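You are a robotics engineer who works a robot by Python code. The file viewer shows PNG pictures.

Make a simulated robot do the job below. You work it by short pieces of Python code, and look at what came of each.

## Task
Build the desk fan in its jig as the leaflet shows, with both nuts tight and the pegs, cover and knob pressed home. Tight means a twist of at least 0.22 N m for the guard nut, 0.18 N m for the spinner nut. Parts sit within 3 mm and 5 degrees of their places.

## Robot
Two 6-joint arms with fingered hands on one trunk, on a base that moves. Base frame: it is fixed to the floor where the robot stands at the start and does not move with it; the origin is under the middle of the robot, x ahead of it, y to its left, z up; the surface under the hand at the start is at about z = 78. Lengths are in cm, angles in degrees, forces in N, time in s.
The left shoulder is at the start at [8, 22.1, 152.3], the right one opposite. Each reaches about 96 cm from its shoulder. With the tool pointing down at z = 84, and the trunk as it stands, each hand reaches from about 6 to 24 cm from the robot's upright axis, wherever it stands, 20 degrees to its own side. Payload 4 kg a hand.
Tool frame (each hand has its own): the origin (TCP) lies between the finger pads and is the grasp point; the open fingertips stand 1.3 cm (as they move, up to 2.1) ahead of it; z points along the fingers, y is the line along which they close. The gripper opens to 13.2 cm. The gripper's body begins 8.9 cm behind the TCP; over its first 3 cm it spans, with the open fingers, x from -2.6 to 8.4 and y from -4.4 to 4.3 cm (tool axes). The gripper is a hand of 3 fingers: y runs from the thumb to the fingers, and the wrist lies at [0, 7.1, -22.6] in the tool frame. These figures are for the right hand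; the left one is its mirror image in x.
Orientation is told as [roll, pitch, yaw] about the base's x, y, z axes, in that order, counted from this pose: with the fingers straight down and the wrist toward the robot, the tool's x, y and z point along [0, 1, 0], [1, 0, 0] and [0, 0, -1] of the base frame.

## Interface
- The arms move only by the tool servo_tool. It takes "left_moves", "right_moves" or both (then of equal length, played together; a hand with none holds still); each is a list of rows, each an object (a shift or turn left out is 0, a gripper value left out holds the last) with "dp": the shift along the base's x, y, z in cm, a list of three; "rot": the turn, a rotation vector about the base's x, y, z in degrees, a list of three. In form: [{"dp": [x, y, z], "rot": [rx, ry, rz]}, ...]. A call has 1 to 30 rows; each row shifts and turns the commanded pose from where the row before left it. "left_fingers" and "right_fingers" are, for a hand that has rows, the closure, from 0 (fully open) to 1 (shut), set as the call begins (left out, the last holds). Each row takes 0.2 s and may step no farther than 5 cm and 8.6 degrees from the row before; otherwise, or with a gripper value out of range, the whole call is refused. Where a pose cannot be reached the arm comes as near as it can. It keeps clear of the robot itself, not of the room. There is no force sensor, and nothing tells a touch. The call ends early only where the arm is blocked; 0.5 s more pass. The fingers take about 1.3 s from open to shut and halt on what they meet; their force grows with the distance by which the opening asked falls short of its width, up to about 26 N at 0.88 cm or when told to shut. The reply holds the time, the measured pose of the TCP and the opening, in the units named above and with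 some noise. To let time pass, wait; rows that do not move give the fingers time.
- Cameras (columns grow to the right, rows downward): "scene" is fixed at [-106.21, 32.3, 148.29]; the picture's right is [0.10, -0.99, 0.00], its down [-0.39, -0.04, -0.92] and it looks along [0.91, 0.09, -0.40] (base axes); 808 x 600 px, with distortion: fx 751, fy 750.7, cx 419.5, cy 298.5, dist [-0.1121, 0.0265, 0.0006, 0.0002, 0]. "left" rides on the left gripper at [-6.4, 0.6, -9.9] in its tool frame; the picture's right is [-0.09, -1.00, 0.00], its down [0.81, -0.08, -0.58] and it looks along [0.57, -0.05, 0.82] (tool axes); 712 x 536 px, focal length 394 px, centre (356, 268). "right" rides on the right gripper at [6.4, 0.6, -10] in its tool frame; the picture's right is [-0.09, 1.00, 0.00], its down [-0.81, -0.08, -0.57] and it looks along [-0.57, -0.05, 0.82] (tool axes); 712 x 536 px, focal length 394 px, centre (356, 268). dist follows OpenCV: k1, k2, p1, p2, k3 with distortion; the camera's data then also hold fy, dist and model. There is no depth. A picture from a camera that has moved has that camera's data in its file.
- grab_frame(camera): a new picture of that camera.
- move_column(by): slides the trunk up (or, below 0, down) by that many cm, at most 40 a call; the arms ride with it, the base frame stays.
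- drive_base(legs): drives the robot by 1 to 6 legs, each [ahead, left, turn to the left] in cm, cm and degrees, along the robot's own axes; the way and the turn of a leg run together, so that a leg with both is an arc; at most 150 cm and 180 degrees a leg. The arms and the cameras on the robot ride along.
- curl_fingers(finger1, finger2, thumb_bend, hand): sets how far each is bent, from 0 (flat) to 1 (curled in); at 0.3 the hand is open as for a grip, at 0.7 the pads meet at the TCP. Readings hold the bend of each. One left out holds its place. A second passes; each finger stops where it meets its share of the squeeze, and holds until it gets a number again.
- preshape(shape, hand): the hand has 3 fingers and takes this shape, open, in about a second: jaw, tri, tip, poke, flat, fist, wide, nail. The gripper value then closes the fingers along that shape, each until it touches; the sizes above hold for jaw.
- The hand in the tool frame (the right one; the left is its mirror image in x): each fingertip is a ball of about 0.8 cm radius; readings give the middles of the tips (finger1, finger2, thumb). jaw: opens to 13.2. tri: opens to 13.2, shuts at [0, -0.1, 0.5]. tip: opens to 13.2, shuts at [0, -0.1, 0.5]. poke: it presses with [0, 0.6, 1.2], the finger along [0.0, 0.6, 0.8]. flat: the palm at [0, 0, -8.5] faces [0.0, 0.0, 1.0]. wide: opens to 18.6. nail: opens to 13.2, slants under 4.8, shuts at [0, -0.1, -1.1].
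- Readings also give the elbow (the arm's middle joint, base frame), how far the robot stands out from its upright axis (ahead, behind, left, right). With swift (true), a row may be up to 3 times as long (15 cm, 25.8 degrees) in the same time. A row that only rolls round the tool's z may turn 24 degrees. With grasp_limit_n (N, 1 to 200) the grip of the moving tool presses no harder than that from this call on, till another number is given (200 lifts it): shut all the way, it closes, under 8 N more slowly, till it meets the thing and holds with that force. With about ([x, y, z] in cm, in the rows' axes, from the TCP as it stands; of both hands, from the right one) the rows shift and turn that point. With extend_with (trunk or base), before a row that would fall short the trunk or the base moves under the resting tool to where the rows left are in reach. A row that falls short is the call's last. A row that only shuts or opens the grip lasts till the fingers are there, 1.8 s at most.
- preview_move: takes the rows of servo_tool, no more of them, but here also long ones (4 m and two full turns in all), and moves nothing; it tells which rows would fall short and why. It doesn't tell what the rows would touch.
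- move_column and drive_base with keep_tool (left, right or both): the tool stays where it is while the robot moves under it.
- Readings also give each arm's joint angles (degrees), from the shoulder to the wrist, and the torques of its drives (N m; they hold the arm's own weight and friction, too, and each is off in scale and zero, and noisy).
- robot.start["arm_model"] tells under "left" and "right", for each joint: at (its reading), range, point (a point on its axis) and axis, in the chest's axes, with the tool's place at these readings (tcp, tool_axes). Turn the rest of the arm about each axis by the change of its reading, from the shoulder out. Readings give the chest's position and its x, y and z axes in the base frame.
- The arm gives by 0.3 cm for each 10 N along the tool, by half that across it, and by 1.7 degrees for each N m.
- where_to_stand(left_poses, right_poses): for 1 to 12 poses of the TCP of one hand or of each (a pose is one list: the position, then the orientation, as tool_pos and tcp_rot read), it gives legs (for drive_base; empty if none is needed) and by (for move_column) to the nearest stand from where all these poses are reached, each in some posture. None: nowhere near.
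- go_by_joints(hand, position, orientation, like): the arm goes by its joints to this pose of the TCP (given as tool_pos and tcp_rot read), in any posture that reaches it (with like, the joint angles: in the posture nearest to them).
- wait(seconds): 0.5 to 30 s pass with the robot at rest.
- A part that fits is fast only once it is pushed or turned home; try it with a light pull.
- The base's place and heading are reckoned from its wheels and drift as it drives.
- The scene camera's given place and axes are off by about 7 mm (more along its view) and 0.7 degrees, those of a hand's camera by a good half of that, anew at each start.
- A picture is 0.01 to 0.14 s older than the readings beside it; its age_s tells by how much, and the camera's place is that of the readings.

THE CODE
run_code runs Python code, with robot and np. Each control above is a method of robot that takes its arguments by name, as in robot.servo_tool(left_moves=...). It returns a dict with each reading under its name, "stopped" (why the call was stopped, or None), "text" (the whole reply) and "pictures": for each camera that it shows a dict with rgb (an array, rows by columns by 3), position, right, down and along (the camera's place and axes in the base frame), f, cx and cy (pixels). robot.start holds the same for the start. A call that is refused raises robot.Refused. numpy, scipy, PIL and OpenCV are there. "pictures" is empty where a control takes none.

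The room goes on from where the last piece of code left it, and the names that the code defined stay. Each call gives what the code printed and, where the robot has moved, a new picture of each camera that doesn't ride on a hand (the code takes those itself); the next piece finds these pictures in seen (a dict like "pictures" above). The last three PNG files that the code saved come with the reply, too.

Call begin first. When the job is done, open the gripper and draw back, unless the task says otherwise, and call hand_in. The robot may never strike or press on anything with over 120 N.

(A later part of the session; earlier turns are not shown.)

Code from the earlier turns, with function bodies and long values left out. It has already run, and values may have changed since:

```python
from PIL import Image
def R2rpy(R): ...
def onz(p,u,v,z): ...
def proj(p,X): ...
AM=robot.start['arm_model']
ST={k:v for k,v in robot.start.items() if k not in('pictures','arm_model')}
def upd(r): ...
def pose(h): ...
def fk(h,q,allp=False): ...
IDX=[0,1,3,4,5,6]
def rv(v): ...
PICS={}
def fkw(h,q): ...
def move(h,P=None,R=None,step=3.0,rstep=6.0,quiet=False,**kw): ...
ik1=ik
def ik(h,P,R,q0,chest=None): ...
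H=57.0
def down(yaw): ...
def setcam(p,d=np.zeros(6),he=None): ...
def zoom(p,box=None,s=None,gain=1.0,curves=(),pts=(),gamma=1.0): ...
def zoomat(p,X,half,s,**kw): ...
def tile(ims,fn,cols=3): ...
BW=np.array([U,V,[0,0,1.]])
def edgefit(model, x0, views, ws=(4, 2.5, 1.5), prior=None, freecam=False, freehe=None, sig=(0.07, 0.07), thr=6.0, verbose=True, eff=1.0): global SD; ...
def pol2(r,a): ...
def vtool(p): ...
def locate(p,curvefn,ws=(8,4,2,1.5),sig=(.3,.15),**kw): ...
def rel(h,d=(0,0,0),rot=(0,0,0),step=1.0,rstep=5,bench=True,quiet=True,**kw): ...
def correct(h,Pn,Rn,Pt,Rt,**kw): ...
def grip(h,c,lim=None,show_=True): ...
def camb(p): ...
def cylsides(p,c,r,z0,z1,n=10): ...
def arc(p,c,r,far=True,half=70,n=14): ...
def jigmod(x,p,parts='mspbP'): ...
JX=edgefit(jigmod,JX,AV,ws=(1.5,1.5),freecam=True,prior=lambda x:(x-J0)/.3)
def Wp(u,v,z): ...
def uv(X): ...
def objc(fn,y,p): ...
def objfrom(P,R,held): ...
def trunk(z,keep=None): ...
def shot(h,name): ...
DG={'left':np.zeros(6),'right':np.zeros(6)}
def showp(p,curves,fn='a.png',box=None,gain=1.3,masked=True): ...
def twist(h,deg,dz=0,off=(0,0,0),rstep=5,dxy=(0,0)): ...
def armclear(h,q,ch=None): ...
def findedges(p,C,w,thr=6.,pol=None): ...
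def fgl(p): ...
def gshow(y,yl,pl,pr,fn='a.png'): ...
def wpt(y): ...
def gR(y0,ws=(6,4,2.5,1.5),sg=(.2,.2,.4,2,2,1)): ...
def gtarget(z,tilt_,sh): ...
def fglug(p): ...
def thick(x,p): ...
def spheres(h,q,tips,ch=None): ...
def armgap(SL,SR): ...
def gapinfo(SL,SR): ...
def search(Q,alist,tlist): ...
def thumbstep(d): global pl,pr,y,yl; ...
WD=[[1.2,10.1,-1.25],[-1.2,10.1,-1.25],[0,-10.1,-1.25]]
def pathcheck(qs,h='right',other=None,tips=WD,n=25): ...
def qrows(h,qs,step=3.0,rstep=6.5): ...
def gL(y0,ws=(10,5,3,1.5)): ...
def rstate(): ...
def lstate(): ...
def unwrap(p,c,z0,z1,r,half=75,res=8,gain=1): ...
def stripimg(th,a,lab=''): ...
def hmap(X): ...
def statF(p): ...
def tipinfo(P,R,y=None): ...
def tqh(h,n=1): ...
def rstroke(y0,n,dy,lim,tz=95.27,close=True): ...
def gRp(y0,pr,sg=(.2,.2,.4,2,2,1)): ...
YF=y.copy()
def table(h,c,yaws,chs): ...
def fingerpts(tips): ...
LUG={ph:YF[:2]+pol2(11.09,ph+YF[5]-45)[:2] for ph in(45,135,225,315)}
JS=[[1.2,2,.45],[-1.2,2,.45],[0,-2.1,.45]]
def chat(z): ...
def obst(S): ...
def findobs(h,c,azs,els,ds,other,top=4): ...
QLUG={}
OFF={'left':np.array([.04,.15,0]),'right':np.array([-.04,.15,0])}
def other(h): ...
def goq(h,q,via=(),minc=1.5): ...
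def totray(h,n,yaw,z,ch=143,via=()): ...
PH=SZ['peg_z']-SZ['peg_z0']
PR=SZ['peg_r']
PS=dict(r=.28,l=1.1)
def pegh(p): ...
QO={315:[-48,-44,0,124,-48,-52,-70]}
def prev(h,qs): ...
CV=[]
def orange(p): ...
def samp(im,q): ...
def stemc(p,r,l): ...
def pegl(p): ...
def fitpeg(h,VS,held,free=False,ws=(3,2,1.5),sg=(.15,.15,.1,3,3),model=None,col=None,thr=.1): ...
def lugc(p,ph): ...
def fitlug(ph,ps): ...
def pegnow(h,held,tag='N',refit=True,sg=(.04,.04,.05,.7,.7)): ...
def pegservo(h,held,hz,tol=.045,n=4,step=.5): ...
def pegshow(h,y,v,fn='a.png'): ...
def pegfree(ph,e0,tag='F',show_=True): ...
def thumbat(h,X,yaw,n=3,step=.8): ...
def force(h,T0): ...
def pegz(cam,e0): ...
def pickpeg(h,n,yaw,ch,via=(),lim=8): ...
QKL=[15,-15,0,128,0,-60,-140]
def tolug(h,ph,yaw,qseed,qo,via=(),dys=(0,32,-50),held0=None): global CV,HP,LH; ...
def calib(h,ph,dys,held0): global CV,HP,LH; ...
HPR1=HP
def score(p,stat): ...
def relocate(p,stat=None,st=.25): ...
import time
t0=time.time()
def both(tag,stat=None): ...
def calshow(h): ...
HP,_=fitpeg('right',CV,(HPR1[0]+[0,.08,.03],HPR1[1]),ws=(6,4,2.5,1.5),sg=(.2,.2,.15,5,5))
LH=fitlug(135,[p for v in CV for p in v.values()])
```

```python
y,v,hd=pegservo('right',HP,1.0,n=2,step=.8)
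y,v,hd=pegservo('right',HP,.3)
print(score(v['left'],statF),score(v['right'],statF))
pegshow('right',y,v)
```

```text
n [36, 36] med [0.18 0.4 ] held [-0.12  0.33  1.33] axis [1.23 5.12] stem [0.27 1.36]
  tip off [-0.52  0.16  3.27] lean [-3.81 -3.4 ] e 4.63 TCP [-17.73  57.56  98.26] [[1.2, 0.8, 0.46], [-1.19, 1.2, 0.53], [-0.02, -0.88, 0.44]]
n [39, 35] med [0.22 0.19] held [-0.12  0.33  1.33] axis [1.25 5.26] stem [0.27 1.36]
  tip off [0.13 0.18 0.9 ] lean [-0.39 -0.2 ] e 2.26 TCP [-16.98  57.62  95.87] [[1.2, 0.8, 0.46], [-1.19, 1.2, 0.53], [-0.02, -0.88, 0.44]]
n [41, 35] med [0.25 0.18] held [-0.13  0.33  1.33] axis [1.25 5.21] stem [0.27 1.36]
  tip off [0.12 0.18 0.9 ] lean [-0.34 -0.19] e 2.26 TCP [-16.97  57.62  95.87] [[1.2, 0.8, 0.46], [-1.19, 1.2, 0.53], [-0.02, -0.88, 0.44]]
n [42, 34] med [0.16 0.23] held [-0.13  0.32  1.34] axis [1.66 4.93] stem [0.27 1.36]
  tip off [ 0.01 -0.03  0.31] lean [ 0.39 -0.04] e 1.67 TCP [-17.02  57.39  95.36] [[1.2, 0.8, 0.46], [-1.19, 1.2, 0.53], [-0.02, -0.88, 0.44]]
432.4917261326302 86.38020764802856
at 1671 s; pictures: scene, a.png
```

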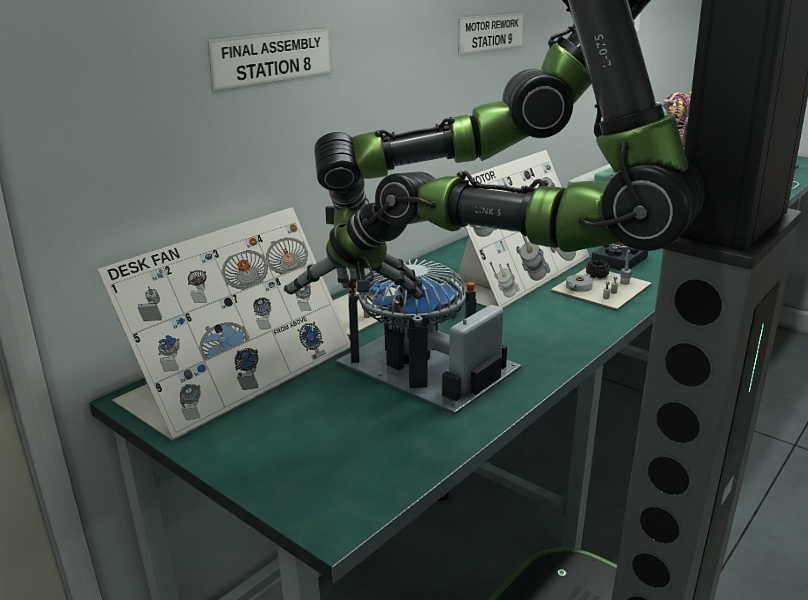

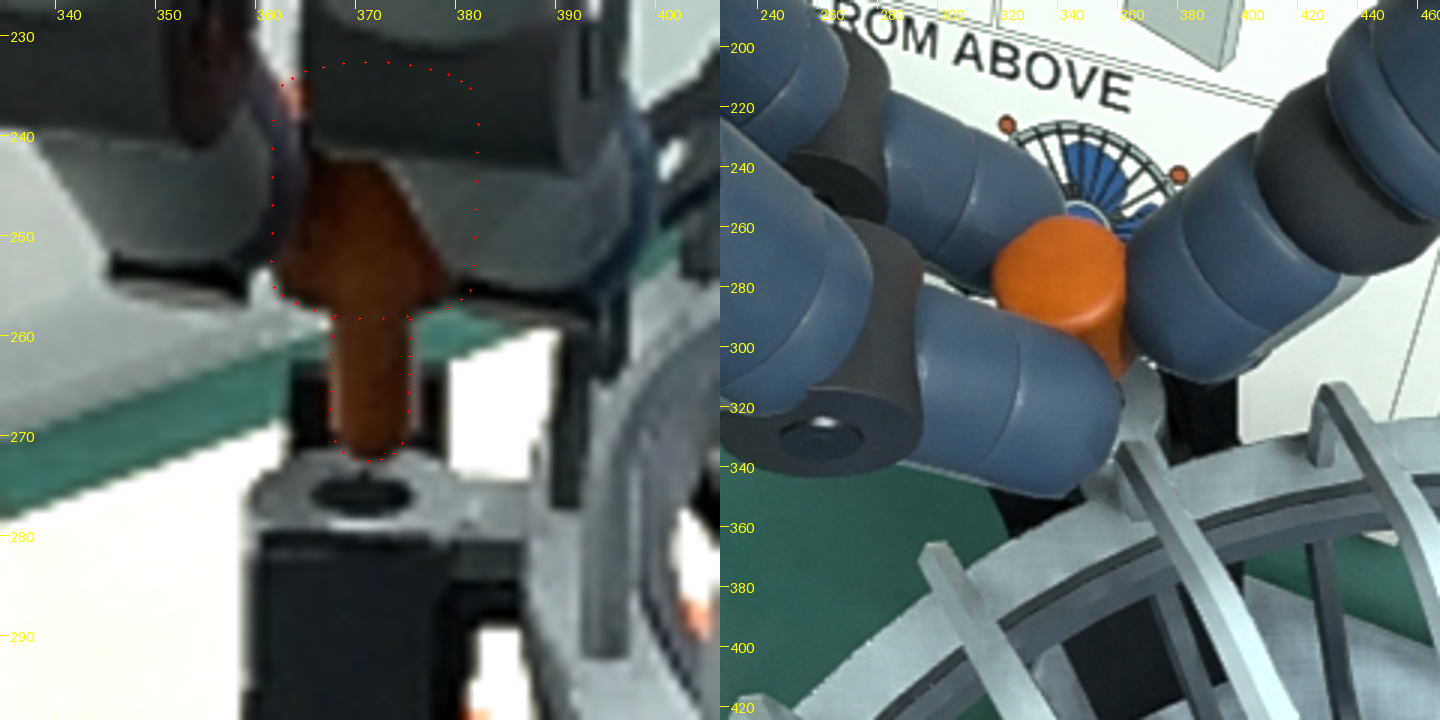

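```python
def insert(h,y):
    a=rv(y[3:])[:,2];e=y[:3]-a*PS['l']-LH
    rel(h,(-e[0],-e[1],-(e[2]+.27)),step=.15)
    y,v,hd=pegnow(h,HP,sg=(.06,.06,.15,1.5,1.5));pegshow(h,y,v,'b.png')
    for k in range(2):
        a=rv(y[3:])[:,2];e=y[:3]-a*PS['l']-LH
        if abs(hd[0][2]-HP[0][2])>.1 or np.hypot(*e[:2])>.13: print('STOP');return False
        if y[2]-LH[2]<.66: break
        rel(h,(-e[0]*.6,-e[1]*.6,-(y[2]-LH[2]-.5)),step=.12)
        y,v,hd=pegnow(h,HP,sg=(.06,.06,.15,1.5,1.5));pegshow(h,y,v,'c.png')
    return y[2]-LH[2]<.75
def letgo(h,ph):
    grip(h,1-2.2/13.2,8)
    rel(h,pol2(.14,ph)+[0,0,1.0],step=.35);rel(h,(0,0,1.8),step=.6)
    return pegfree(ph,.55)
if insert('right',y): y,v=letgo('right',135)
```

```text
n [33, 3] med [0.53 0.13] held [-0.13  0.21  1.38] axis [1.01 6.27] stem [0.27 1.36]
  tip off [ 0.09 -0.   -0.21] lean [-1.04 -0.14] e 1.15 TCP [-17.04  57.41  94.82] [[1.21, 0.73, 0.46], [-1.22, 0.7, 0.47], [-0.06, -0.53, 0.17]]
n [3, 3] med [0.06 0.17] held [-0.06  0.29  1.29] axis [1.06 5.  ] stem [0.27 1.36]
  tip off [-0.08 -0.1  -0.43] lean [0.12 0.52] e 0.93 TCP [-17.26  57.48  94.19] [[1.24, 0.45, 0.39], [-1.19, 0.37, 0.4], [0.07, -0.11, 0.23]]
n [7, 1] med [0.65 0.04] held [-0.16  0.39  1.58] axis [1.2  5.75] stem [0.27 1.36]
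  tip off [-0.16  0.07 -0.91] lean [-0.26 -0.16] e 0.45 TCP [-17.18  57.59  94.11] [[1.24, 0.45, 0.39], [-1.19, 0.37, 0.4], [0.01, -0.07, 0.05]]
grip 0.8333333333333333 open 2.61 [0.59, 0.59, 0.63] [[1.26, 2.55, 0.61], [-1.1, 2.57, 0.71], [-0.02, -2.06, 0.38]]
peg at [ 0.04 -0.04  0.51] lean [ 1.47 -2.29] score 18
at 1683 s; pictures: scene, b.png, c.png, a.png
```

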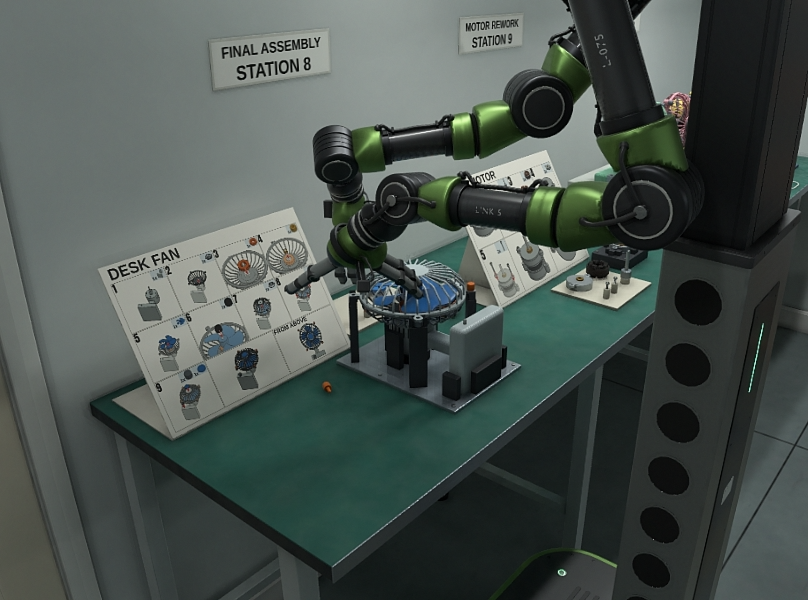

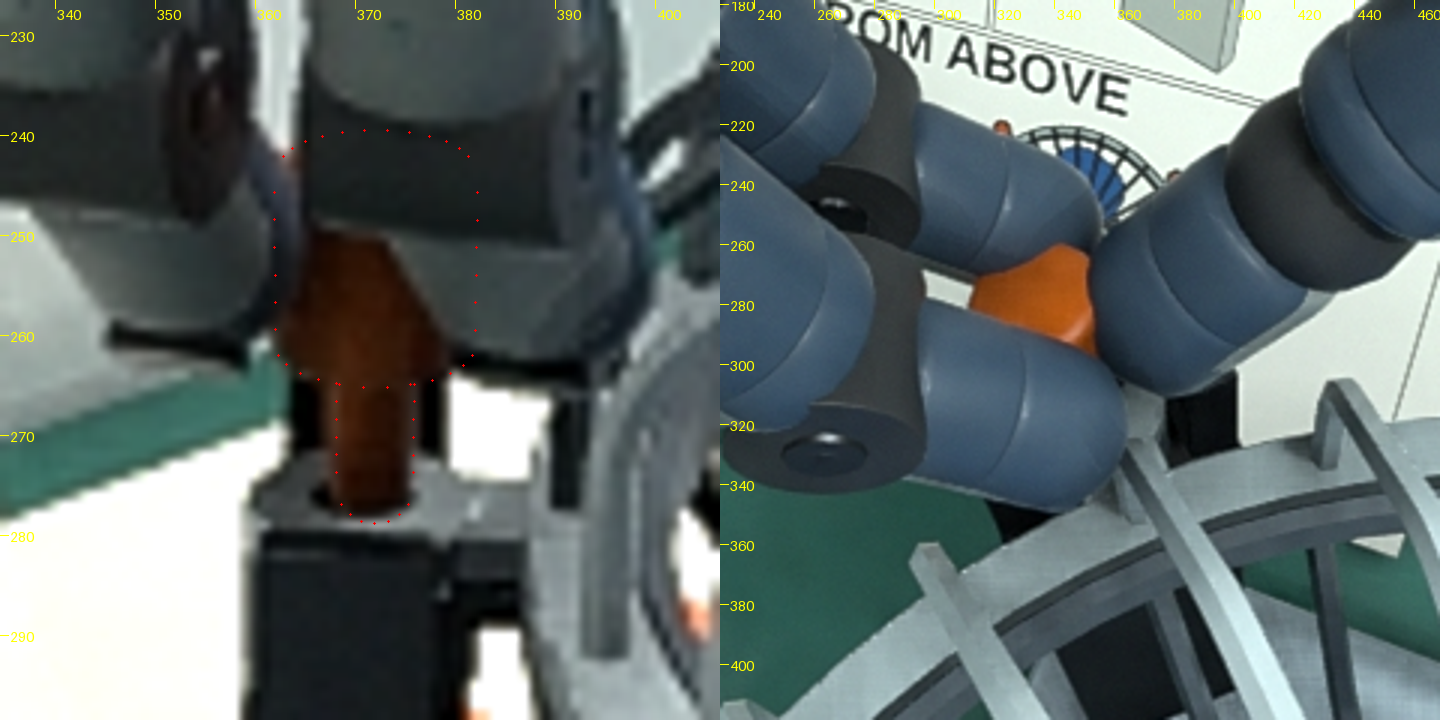

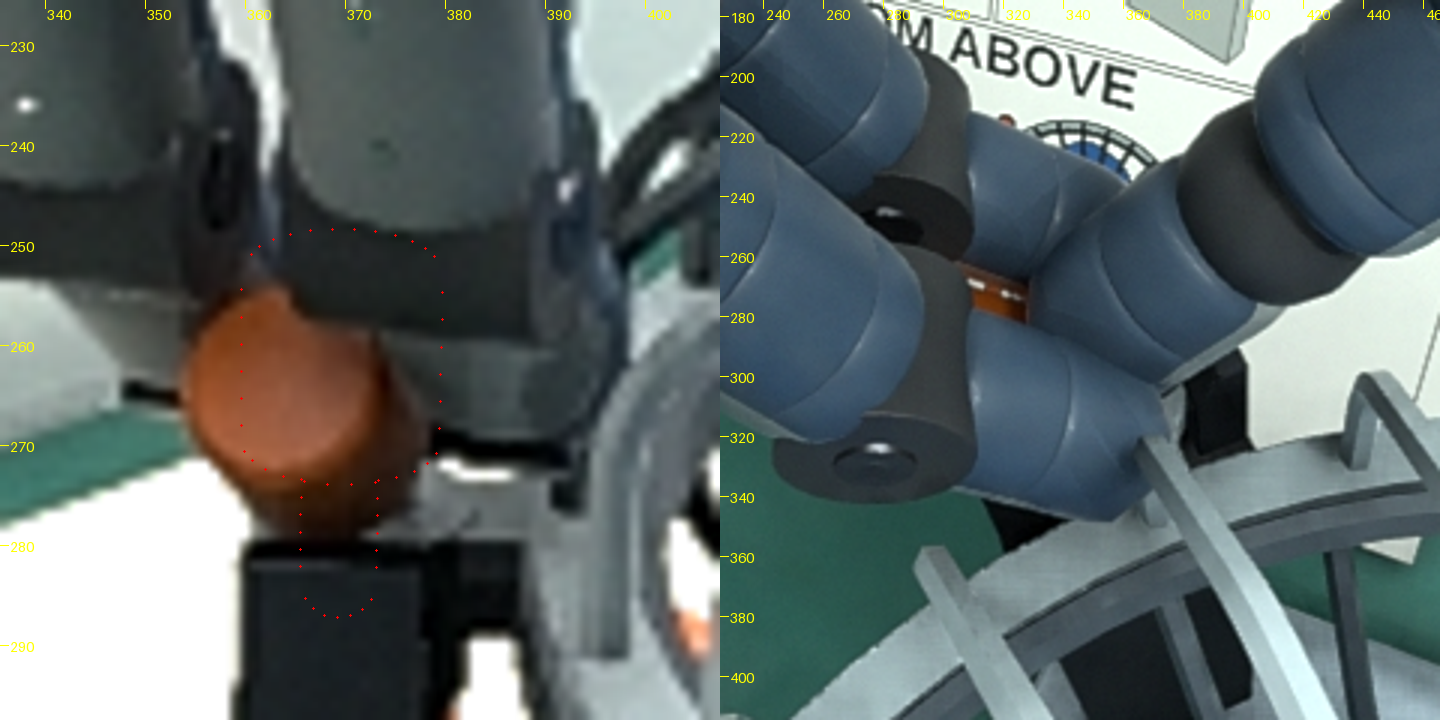

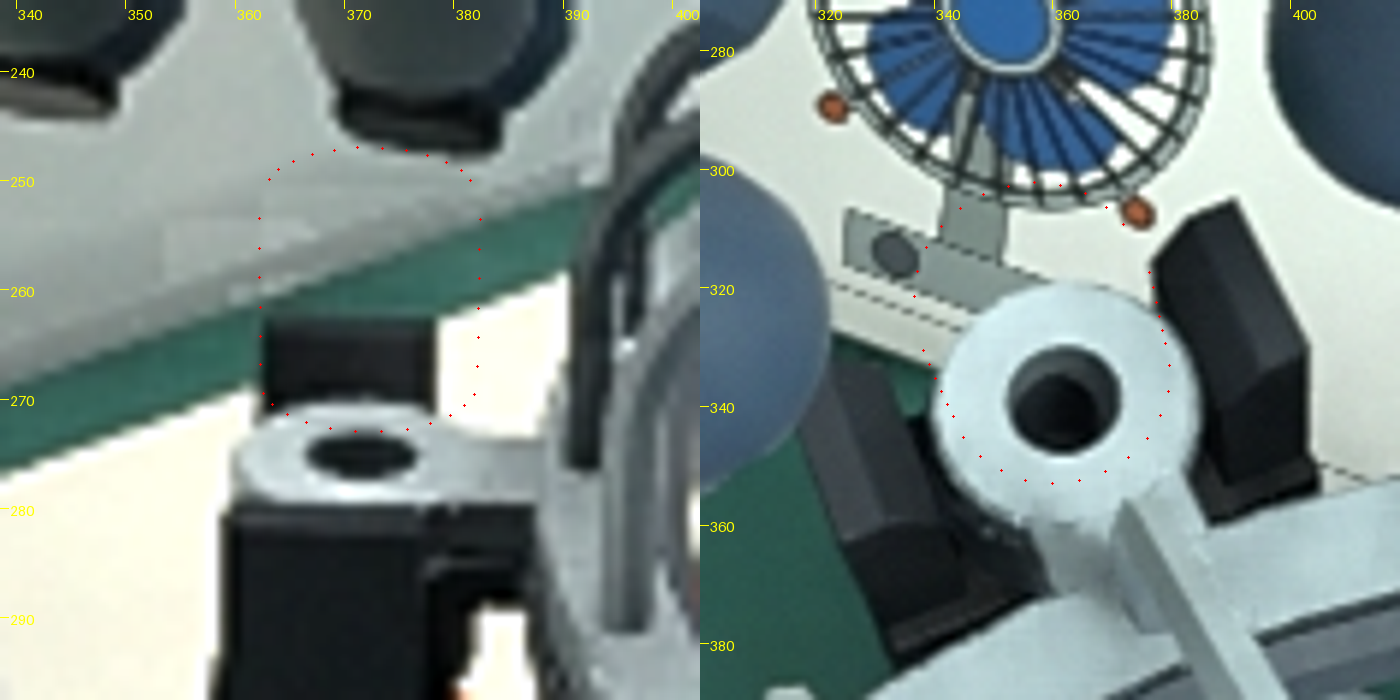

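```python
rel('right',(0,0,5),step=1.2)
v=both('M')
y0=YF.copy();ps=list(v.values())
y=edgefit(lambda y,p:objc(fgl,y,p)+jigmod(JX,p,'bP'),y0,ps,ws=(3,2,1.5),freecam=True,sig=(.3,.15),prior=lambda y:(y-y0)/(.2,.2,.3,1,1,1));print(y,YF)
tile([Image.fromarray(p['rgb']) for p in ps],'a.png',2)
```

```text
n [791, 207] med [0.28 0.21]
[-9.64 49.59 92.    0.05 -0.07 45.15] [-9.76 49.58 91.96  0.    0.   45.26]
at 1685 s; pictures: scene, a.png
```

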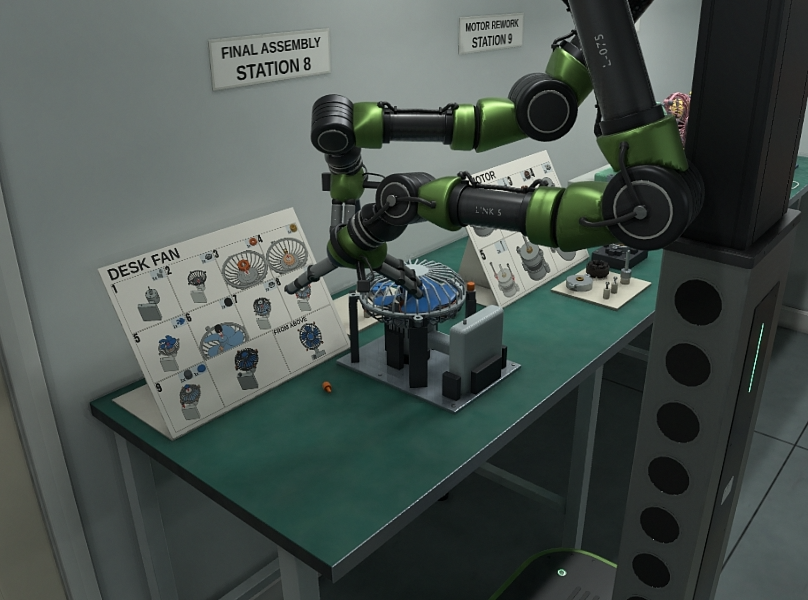

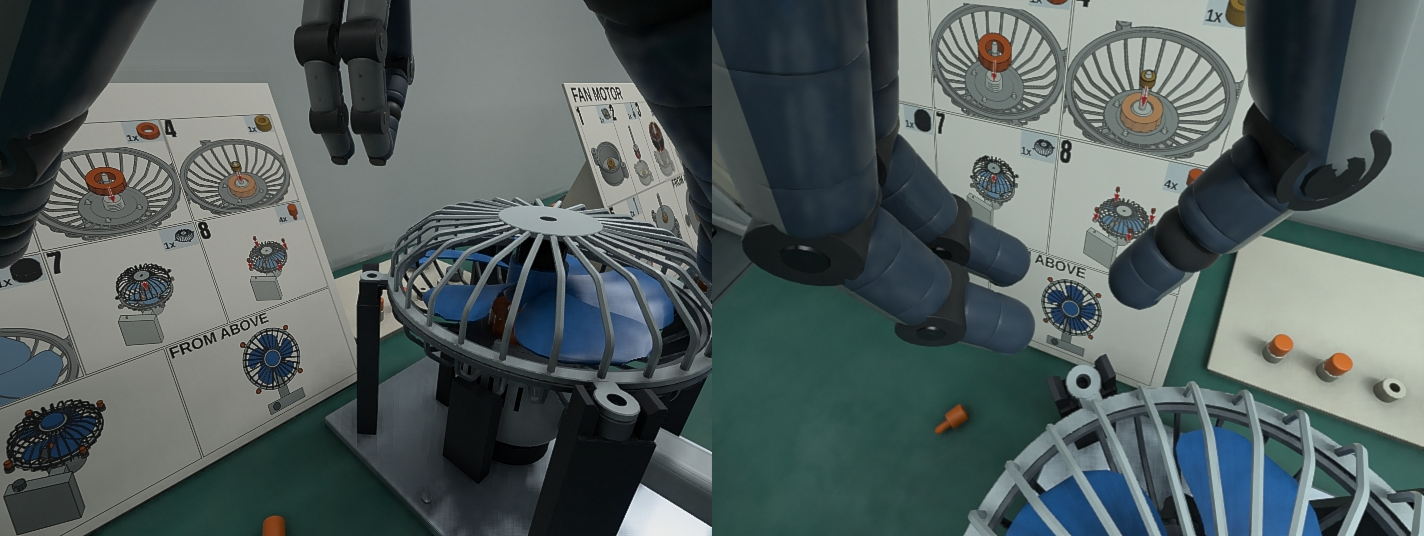

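```python
p=v['right']
ZT=77.9
A_=uv(onz(p,244,415,ZT+.69));B_=uv(onz(p,224,432,ZT+.69));print(A_,B_,np.degrees(np.arctan2(*(B_-A_)[1::-1])),np.linalg.norm(B_-A_))
zoom(p,(200,380,280,450),12,gain=1.6).save('a.png')
```

```text
[-28.43  54.32  78.59] [-29.23  52.56  78.59] -114.64521248257415 1.938615651476832
at 1685 s; pictures: a.png
```

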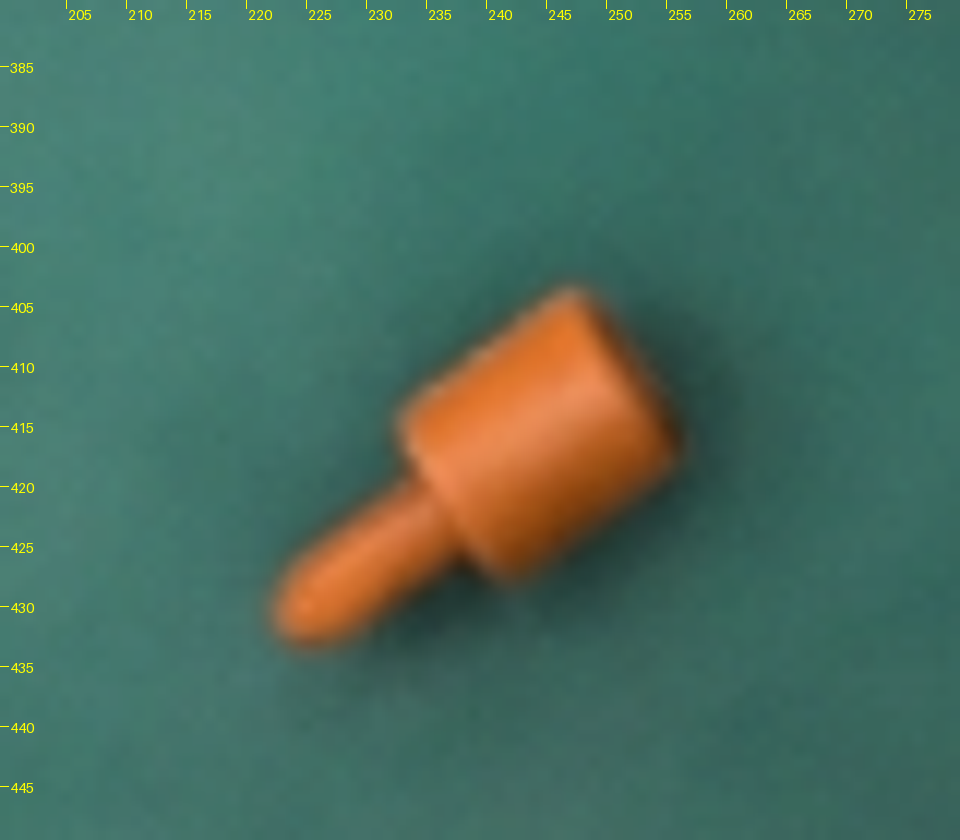

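```python
PC=A_.copy();PA=pol2(1,65.4)
def pinchframe(beta,sx=-1,a=1.22):
    n=np.array([sx*1.2,2*a,0.]);n/=np.linalg.norm(n);ah=np.array([-sx*n[1],sx*n[0],0.]);b=np.radians(beta)
    A=ah*np.sin(b)-np.array([0,0,1.])*np.cos(b);D=ah*np.cos(b)+np.array([0,0,1.])*np.sin(b)   # peg up, and the pick's down
    return np.array([sx*.6,0,.45])+.25*D,A,D
def frameR(At,Dt,Aw,Dw):
    Aw=np.array(Aw,float)@BW;Dw=np.array(Dw,float)@BW
    return np.stack([Aw,Dw,np.cross(Aw,Dw)],1)@np.stack([At,Dt,np.cross(At,Dt)],1).T
def bestik(h,P,R,ch):
    rg=np.array(AM[h]['range']);out=[]
    for seed in([0,0,0,100,-30,-80,-100],[0,-30,0,125,0,-40,-140],[-30,-30,0,110,-70,-60,-30],[20,-30,0,110,60,-40,-170],[0,-40,0,110,0,20,-120],[0,-30,0,110,-100,-40,0]):
        q,e=ik1(h,P,R,seed,chat(ch))
        if e<.03 and not any(np.abs(q-o).max()<3 for o in out): out.append(q)
    return [(q,np.minimum(q-rg[:,0],rg[:,1]-q)[IDX].min()) for q in out]
def elbow(h,q,ch):
    c,A=chat(ch);pts=fk(h,np.array(q,float),True)[2];e=pts[3];return np.r_[e[:2],e[2]+c[2]]
print('elbow refs',elbow('left',[24.8,-25.2,0,134.6,9.9,-54.6,-160],155),elbow('left',QO[135],157.6),elbow('left',QO[315],157.6))
TP2=[[-1.2,1.2,.45],[1.2,1.2,.45],[0,-1.2,.45]]
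for beta in(90,75,60):
    c,At,Dt=pinchframe(beta)
    R=frameR(At,Dt,PA,[0,0,-1]);P=Wp(*PC)-R@c
    for ch in(150,143):
        for q,m in bestik('left',P,R,ch): print('pick',beta,ch,q.round(),'m %.0f'%m,armclear('left',q,chat(ch)).round(1))
    for b in(15,30,45,60,75,90):
        R=frameR(At,Dt,[0,0,1],pol2(1,b));P=Wp(*LUG[225],93.7)-R@c
        for q,m in bestik('left',P,R,157.6):
            if m>3: print('   place',beta,b,q.round(),'m %.0f'%m,'elbow',elbow('left',q,157.6).round(),armclear('left',q).round(1))
```

```text
elbow refs [ -3.64  16.63 119.49] [ -7.58  19.73 123.26] [ -7.88  39.21 128.06]
pick 90 150 [ -8.   7.   0.  70. -39. -86. -75.] m 29 [18.6 11.1  2.6  1.8]
pick 90 143 [ -8.   5.   0.  85. -40. -96. -83.] m 19 [14.   7.1  2.3  1.8]
   place 90 15 [ 37. -15.   0.  69. -95.  69. -12.] m 46 elbow [  3.  18. 120.] [30.8 22.5 17.1  8.3]
   place 90 30 [ 37. -23.   0.  75. -85.  57. -15.] m 43 elbow [ -1.  15. 122.] [33.9 25.1 15.7  8.3]
   place 90 45 [ 24. -30.   0.  77. -57.  38. -29.] m 36 elbow [ -6.  16. 123.] [38.7 29.5 13.6  6.1]
   place 90 60 [ -37.  -32.    0.   78.   66.   46. -112.] m 34 elbow [ -6.  32. 124.] [43.2 33.6 12.   3.8]
   place 90 60 [ -37.  -33.    0.   78. -114.  -46.   68.] m 33 elbow [ -6.  32. 124.] [43.2 33.7 12.   3.8]
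   place 90 75 [ -72.  -27.    0.   77.  105.   82. -119.] m 33 elbow [  3.  35. 123.] [38.4 28.8 10.9  1.8]
   place 90 75 [-72. -27.   0.  77. -75. -82.  61.] m 33 elbow [  3.  35. 123.] [38.4 28.8 10.9  1.8]
   place 90 90 [-77. -20.   0.  73. -63. -97.  63.] m 18 elbow [  6.  31. 121.] [34.1 24.5 10.1  0.4]
   place 90 90 [103. -49.   0.  73. -75.  66. -46.] m 4 elbow [ 14.  -3. 130.] [33.3 23.3 10.1  0.4]
   place 90 90 [ -77.  -20.    0.   73.  117.   97. -117.] m 18 elbow [  6.  31. 121.] [34.  24.4 10.1  0.4]
pick 75 150 [-10.  19.   0.  50. -43. -93. -77.] m 22 [18.4  9.8  1.9  1.4]
pick 75 143 [ -10.   14.    0.   69.  -44. -104.  -87.] m 11 [11.9  6.1  0.7  1.4]
   place 75 15 [  32.  -22.    0.   86. -109.   59.   -4.] m 44 elbow [ -1.  16. 121.] [33.8 25.  18.   8.8]
   place 75 30 [  29.  -30.    0.   90. -101.   43.   -3.] m 36 elbow [ -6.  14. 123.] [37.8 28.4 16.2  8.7]
   place 75 45 [ 12. -36.   0.  93. -76.  15. -12.] m 30 elbow [-11.  18. 125.] [43.2 33.2 14.4  6.7]
   place 75 60 [ -35.  -37.    0.   93.   94.   39. -149.] m 23 elbow [ -8.  33. 125.] [46.3 35.9 12.9  4.7]
   place 75 60 [-35. -37.   0.  93. -86. -39.  31.] m 29 elbow [ -8.  33. 125.] [46.3 35.9 13.   4.7]
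   place 75 75 [-64. -32.   0.  92. -65. -76.  38.] m 34 elbow [  0.  37. 124.] [41.9 31.6 12.1  3.1]
   place 75 75 [ -64.  -32.    0.   92.  115.   76. -142.] m 30 elbow [  0.  37. 124.] [41.9 31.6 12.1  3.1]
   place 75 90 [-71. -25.   0.  88. -56. -94.  44.] m 21 elbow [  4.  34. 122.] [37.2 27.1 11.4  2. ]
   place 75 90 [ -71.  -25.    0.   88.  124.   94. -136.] m 21 elbow [  4.  34. 122.] [37.2 27.1 11.4  2. ]
pick 60 143 [ -12.   27.    0.   45.  -48. -107.  -87.] m 8 [13.4  4.1 -0.1  1.4]
   place 60 15 [  22.  -27.    0.   99. -127.   48.    9.] m 37 elbow [ -5.  17. 122.] [37.  27.7 18.6  9.1]
   place 60 30 [  15.  -33.    0.  102.   47.  -30. -154.] m 18 elbow [ -9.  17. 124.] [41.4 31.3 16.9  9. ]
   place 60 45 [ -4. -38.   0. 104. -17. -16. -72.] m 28 elbow [-12.  23. 126.] [45.7 35.1 15.4  7.6]
   place 60 60 [-34. -38.   0. 104. -58. -45.  -6.] m 28 elbow [ -9.  33. 126.] [46.7 35.8 14.3  6.1]
   place 60 75 [-54. -34.   0. 102. -54. -74.  12.] m 32 elbow [ -3.  36. 124.] [43.3 32.7 13.8  4.8]
   place 60 75 [ -54.  -34.    0.  102.  126.   74. -168.] m 4 elbow [ -3.  36. 124.] [43.3 32.7 13.8  4.8]
   place 60 90 [-61. -27.   0.  99. -48. -92.  23.] m 23 elbow [  1.  34. 123.] [39.  28.6 13.2  4.1]
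at 1685 s; pictures: none, as the robot has not moved
```

```python
rel('right',(3,-2,1),step=1.5)
QKR=[-19,-22,0,125,-15,-60,-131]
print(uv(fkw('right',np.array(QKR,float))[0]),[round(obst(spheres('right',QKR,JS,chat(z))),1) for z in(157.6,150,143)])
goq('right',QKR)
for o in(1.2,.6,1.5,.3,1.5,.45,1.5):
    grip('right',1-o/13.2,8,show_=False);T=[]
    for i in range(2): upd(robot.wait(seconds=.5));T.append(ST['right_fingertips'])
    T=np.mean(T,0);print(o,ST['right_opening'],T[:,1],T[:,2],'dist',(T[:2,1].mean()-T[2,1]).round(2))
```

```text
[  4.93  47.16 104.57] [np.float64(8.9), np.float64(3.2), np.float64(2.3)]
right path gap 10.6 obst 1.4
Traceback (most recent call last):
  File "code254", line 5, in <module>
    goq('right',QKR)
    ~~~^^^^^^^^^^^^^
  File "code228", line 10, in goq
    if min(g)<1.5 or min(c)<minc: raise Exception('path')
                                  ^^^^^^^^^^^^^^^^^^^^^^^
Exception: path
at 1687 s; pictures: scene
```

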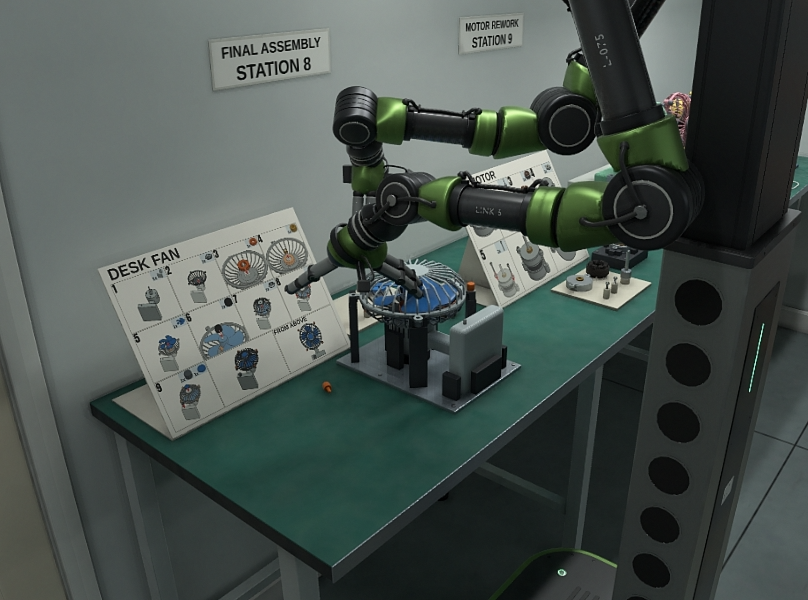

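```python
rel('right',(0,0,4),step=1.5)
QKR=[-12,-20,0,125,-15,-60,-131]
print(uv(fkw('right',np.array(QKR,float))[0]),[round(obst(spheres('right',QKR,JS,chat(z))),1) for z in(157.6,150,143)])
goq('right',QKR)
upd(robot.preshape(shape='jaw',hand='left'))
for h in('right','left'):
  for o in(1.5,.6,1.5,.3,1.5,.1):
    grip(h,1-o/13.2,8,show_=False)
    if o>1: continue
    T=[]
    for i in range(2): upd(robot.wait(seconds=.5));T.append(ST[h+'_fingertips'])
    T=np.mean(T,0);print(h,o,ST[h+'_opening'],T[:,1],T[:,2],'dist',(T[:2,1].mean()-T[2,1]).round(2))
  grip(h,1-3/13.2,8,show_=False)
```

```text
[  8.51  50.25 105.79] [np.float64(11.6), np.float64(6.3), np.float64(4.3)]
right path gap 11.0 obst 4.4
right 0.6 0.54 [ 1.05  1.06 -1.17] [0.53 0.52 0.4 ] dist 2.22
right 0.3 0.38 [ 1.03  1.03 -1.08] [0.52 0.49 0.44] dist 2.11
right 0.1 0.0 [ 0.45  0.37 -0.28] [0.52 0.42 0.32] dist 0.69
left 0.6 0.56 [ 1.17  0.98 -1.14] [0.38 0.51 0.47] dist 2.22
left 0.3 0.15 [ 0.93  0.89 -0.97] [0.55 0.44 0.54] dist 1.88
left 0.1 0.0 [ 0.52  0.42 -0.32] [0.42 0.53 0.36] dist 0.79
at 1713 s; pictures: scene
```

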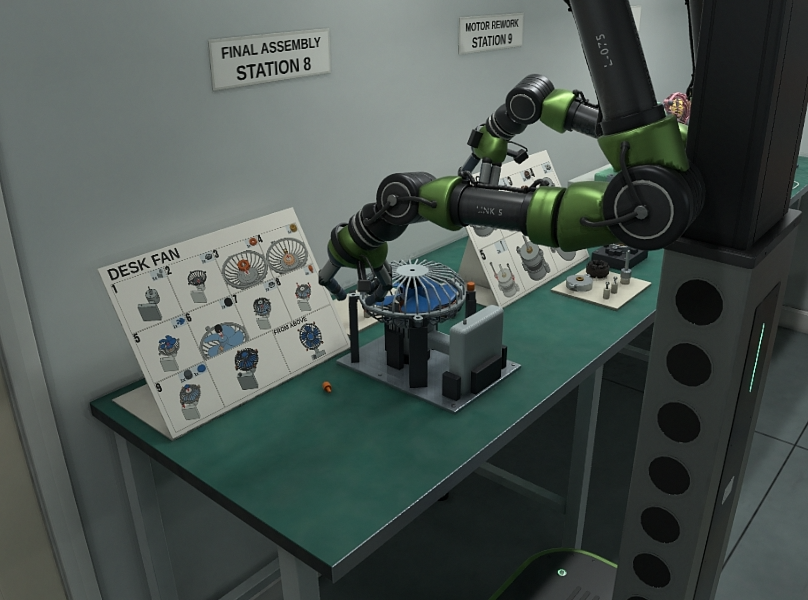

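```python
def headg(p,n=14,ns=7):
    cz=camb(p)[2]
    return cylsides(p,[0,0],PR,.12,PH-.2,ns)+[arc(p,[0,0,PH-.036],PR-.036,cz>PH,70,n),arc(p,[0,0,0],PR,cz<0,70,n)]
def pegg(p): return headg(p)+stemc(p,PS['r'],PS['l'])
def lypose(x):
    a=pol2(1,x[3]);return np.r_[np.array(x[:3])-a*PH/2,np.cross([0,0,1.],a)*90]
def fitly(ps,x0,sg=(.5,.5,.1,8),ws=(12,7,4,2,1.5)):
    x0=np.array(x0,float);x=edgefit(lambda x,p:objc(pegg,lypose(x),p),x0,ps,ws=ws,prior=lambda x:(x-x0)/sg);print('lying peg',x,SD[:4]);return x
CT,At,Dt=pinchframe(90)
Rk=frameR(At,Dt,PA,[0,0,-1]);Pk=Wp(*PC)-Rk@CT;print(R2rpy(Rk)-[0,0,H],uv(Pk))
q1,e=ik('left',Pk+[0,0,19],Rk,[-8,7,0,90,-39,-96,-80]);print(q1,e)
rel('left',(-2,-1,4),step=1.5)
goq('left',q1)
trunk(150)
move('left',Pk+[0,0,5.5],Rk,step=1.5)
p=shot('left','LY0');p['d']=np.r_[DG['left'][:3]*.5,0,0,0];setcam(p,p['d'])
showp(p,statF(p)+objc(pegg,lypose([*PC,65.4]),p),'a.png')
```

```text
[  0.     0.   -88.41] [-28.44  54.92  79.29]
[  -8.01    4.34    0.     92.28  -40.18 -100.89  -87.46] 4.5428365836855086e-13
left path gap 24.0 obst 6.1
chest [0.57, 8.25, 149.93] L [-28.45  55.04  90.39] R [ 8.38 50.41 97.9 ] []
left [7.34, 61.29, 85.03] [0.1, 0.2, -32.2] open 3.03 q [-8.2, 4.4, 0.0, 83.1, -39.7, -93.8, -81.1] t 1720.9
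at 1721 s; pictures: scene, a.png
```

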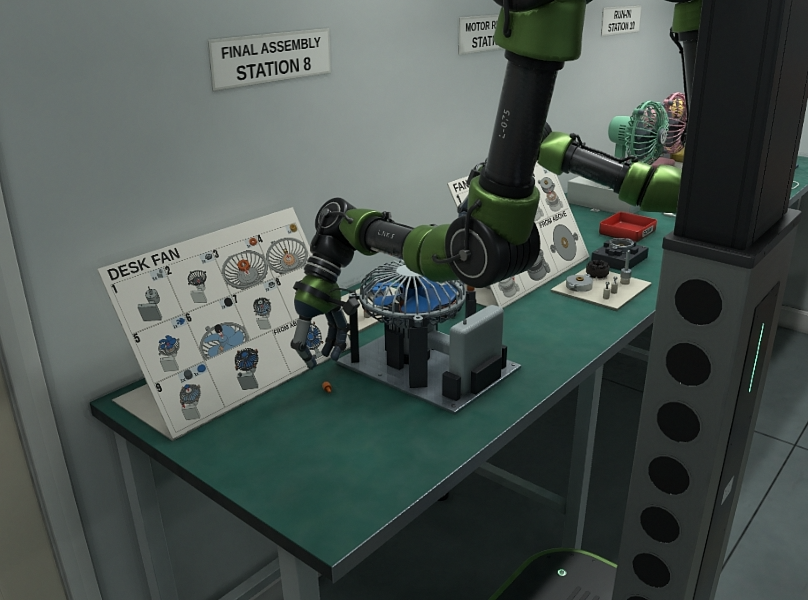

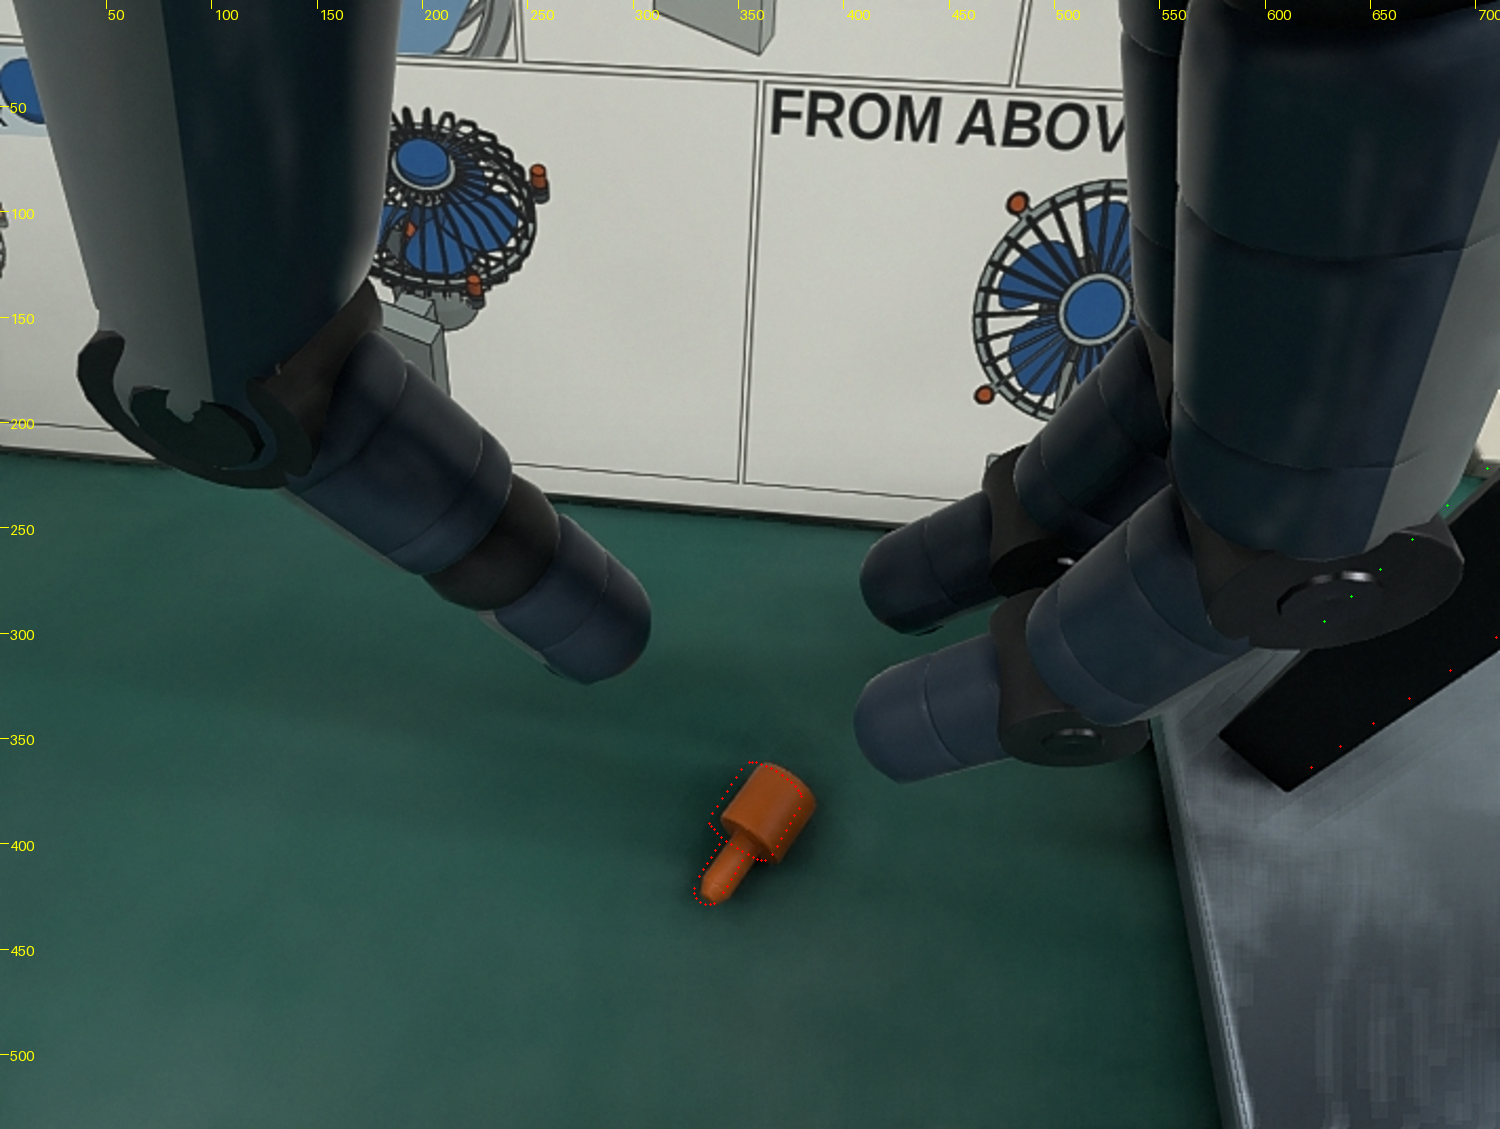

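```python
def lshot(n): p=shot('left',n);p['d']=np.zeros(6);setcam(p,p['d']);return p
p0=PICS['LY0'];p0['d']=np.zeros(6);setcam(p0,p0['d'])
x=fitly([p0],[*PC,65.4],sg=(.5,.5,.15,8))
def pickpose(x): R=frameR(At,Dt,pol2(1,x[3]),[0,0,-1]);return Wp(*x[:3])-R@CT,R
Pk,Rk=pickpose(x);correct('left',*vtool(p0),Pk+[0,0,2.6],Rk,step=.8)
p1=lshot('LY1');x=fitly([p0,p1],x,sg=(.5,.5,.3,8),ws=(6,4,2,1.5))
Pk,Rk=pickpose(x);correct('left',*vtool(p1),Pk+[0,0,1.0],Rk,step=.4)
p2=lshot('LY2');x=fitly([p0,p1,p2],x,sg=(.5,.5,.3,8),ws=(4,2,1.5))
x2=fitly([p2],x,sg=(.3,.3,.05,8),ws=(4,2,1.5))
P,R=vtool(p2);print('head in tool',R.T@(Wp(*x2[:3])-P),'want',CT,'axis',R.T@(pol2(1,x2[3])@BW),At,uv(P),ST['left_fingertips'])
zoom(p2,(230,220,490,420),5,gain=1.6,curves=[np.concatenate(objc(pegg,lypose(x2),p2))]).save('a.png')
```

```text
n [56] med [0.34]
lying peg [-28.01  54.32  78.65  61.75] [0.01 0.02 0.05 0.36]
n [49, 35] med [0.79 0.2 ]
lying peg [-28.05  54.44  78.13  61.38] [0.01 0.02 0.04 0.27]
n [27, 45, 46] med [0.64 0.81 0.64]
lying peg [-28.09  54.28  78.35  63.04] [0.   0.01 0.03 0.24]
n [52] med [0.34]
lying peg [-28.1   54.25  78.4   60.92] [0.01 0.02 0.03 0.25]
head in tool [-0.84  0.03  1.3 ] want [-0.6  0.   0.7] axis [ 0.89  0.45 -0.  ] [ 0.9   0.44 -0.  ] [-28.09  55.09  79.7 ] [[-1.21, 2.34, 0.52], [1.2, 2.35, 0.45], [-0.03, -2.39, 0.36]]
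at 1725 s; pictures: scene, a.png
```

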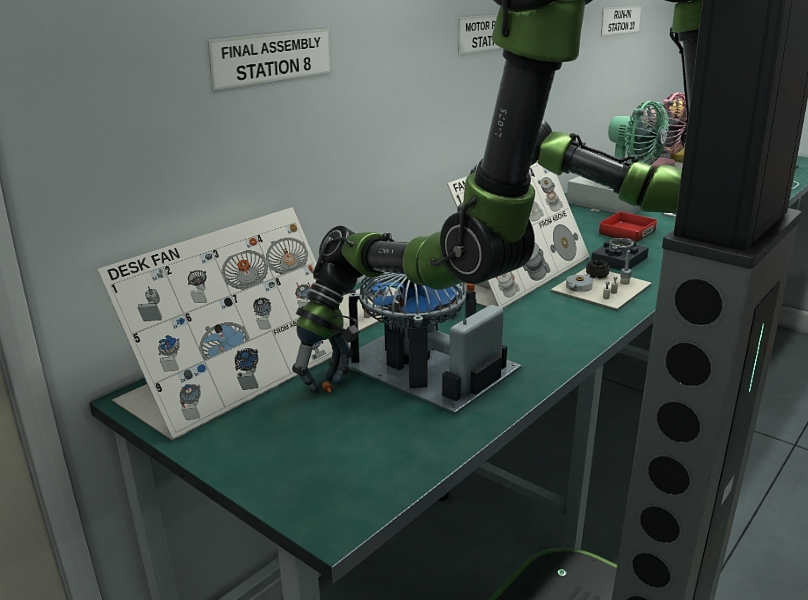

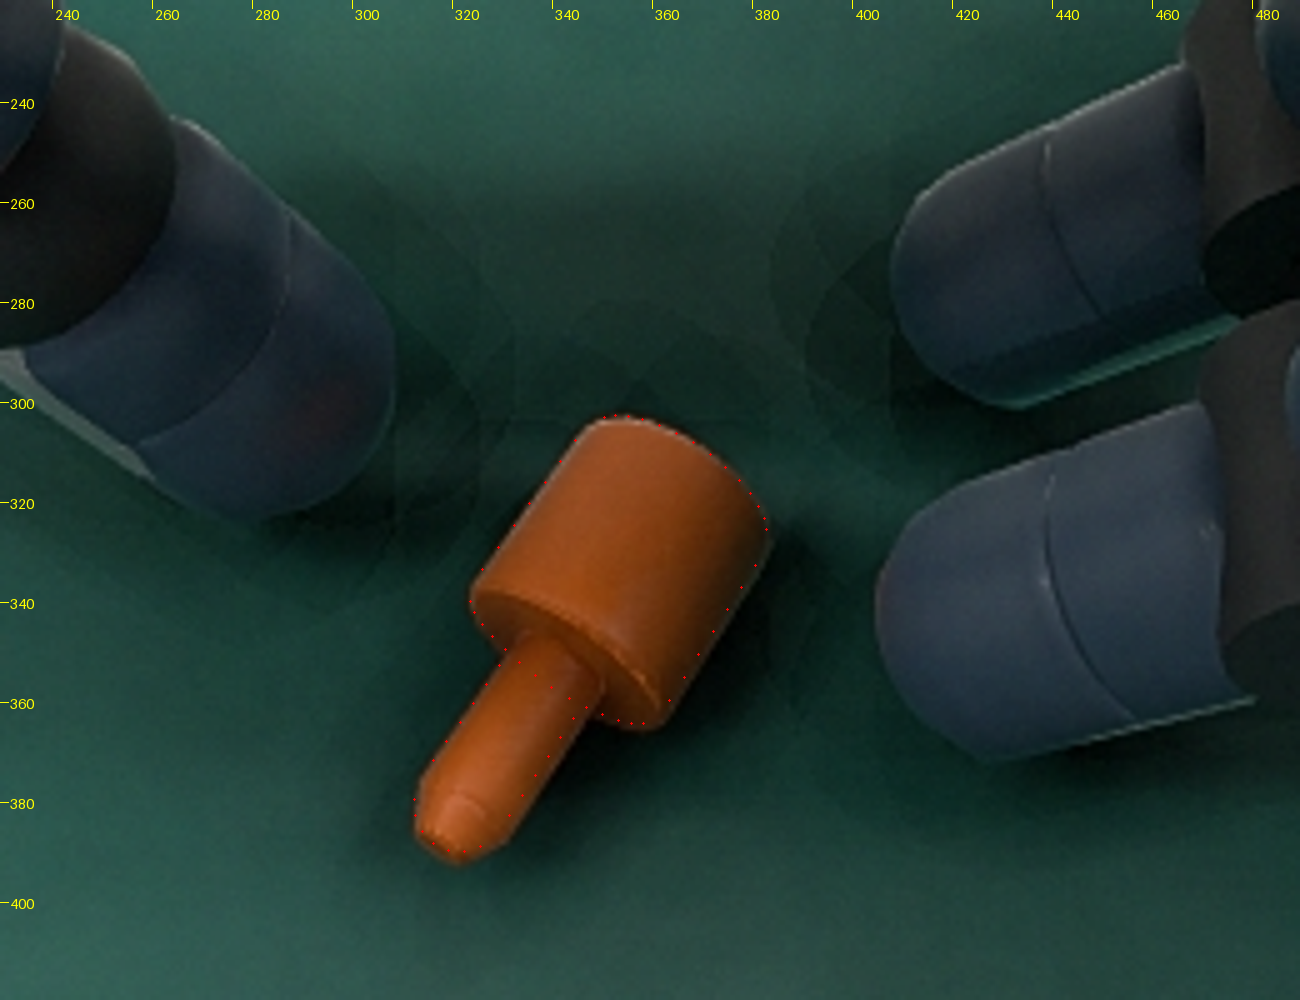

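```python
PS.update(r=.29)
x2=fitly([p2],[*x2[:2],78.59,x2[3]],sg=(.3,.3,.3,8),ws=(4,2,1.5))
P,R=vtool(p2);c=R.T@(Wp(*x2[:3])-P);print('head in tool',c)
x2=fitly([p2],[*x2[:2],(x2[2]+78.59)/2,x2[3]],sg=(.3,.3,.005,8),ws=(3,2,1.5));ZP=x2[2]
Pk,Rk=pickpose(x2);correct('left',P,R,Pk+[0,0,.35],Rk,step=.15)
T0=tqh('left',2)
for i in range(3):
    p=lshot('LY3');x2=fitly([p],[*x2[:2],ZP,x2[3]],sg=(.3,.3,.005,8),ws=(4,2,1.5))
    P,R=vtool(p);c=R.T@(Wp(*x2[:3])-P);print('head in tool',c,'axis',R.T@(pol2(1,x2[3])@BW),uv(P),ST['left_fingertips'],force('left',T0)[0])
    if np.abs(c-CT).max()<.1 or i==2: break
    Pk,Rk=pickpose(x2);correct('left',P,R,Pk+[0,0,.04],Rk,step=.1)
zoom(p,(230,220,490,420),5,gain=1.6,curves=[np.concatenate(objc(pegg,lypose(x2),p))]).save('a.png')
```

```text
n [57] med [0.28]
lying peg [-28.09  54.12  78.63  61.54] [0.   0.02 0.04 0.26]
head in tool [-0.97  0.05  1.07]
n [57] med [0.24]
lying peg [-28.09  54.13  78.61  61.55] [0.   0.   0.   0.26]
n [57] med [0.28]
lying peg [-28.05  54.31  78.61  61.62] [0.   0.01 0.   0.26]
head in tool [-0.52  0.    1.13] axis [0.9  0.44 0.  ] [-28.03  54.83  79.74] [[-1.21, 2.34, 0.52], [1.2, 2.35, 0.45], [-0.03, -2.39, 0.36]] [ 0.4  -0.26  0.39]
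n [56] med [0.31]
lying peg [-27.96  54.1   78.61  61.68] [0.   0.01 0.   0.26]
head in tool [-0.61  0.    0.79] axis [ 0.9   0.44 -0.  ] [-27.94  54.71  79.41] [[-1.23, 2.34, 0.47], [1.2, 2.35, 0.45], [-0.03, -2.39, 0.36]] [ 1.37  0.01 -2.16]
at 1730 s; pictures: scene, a.png
```

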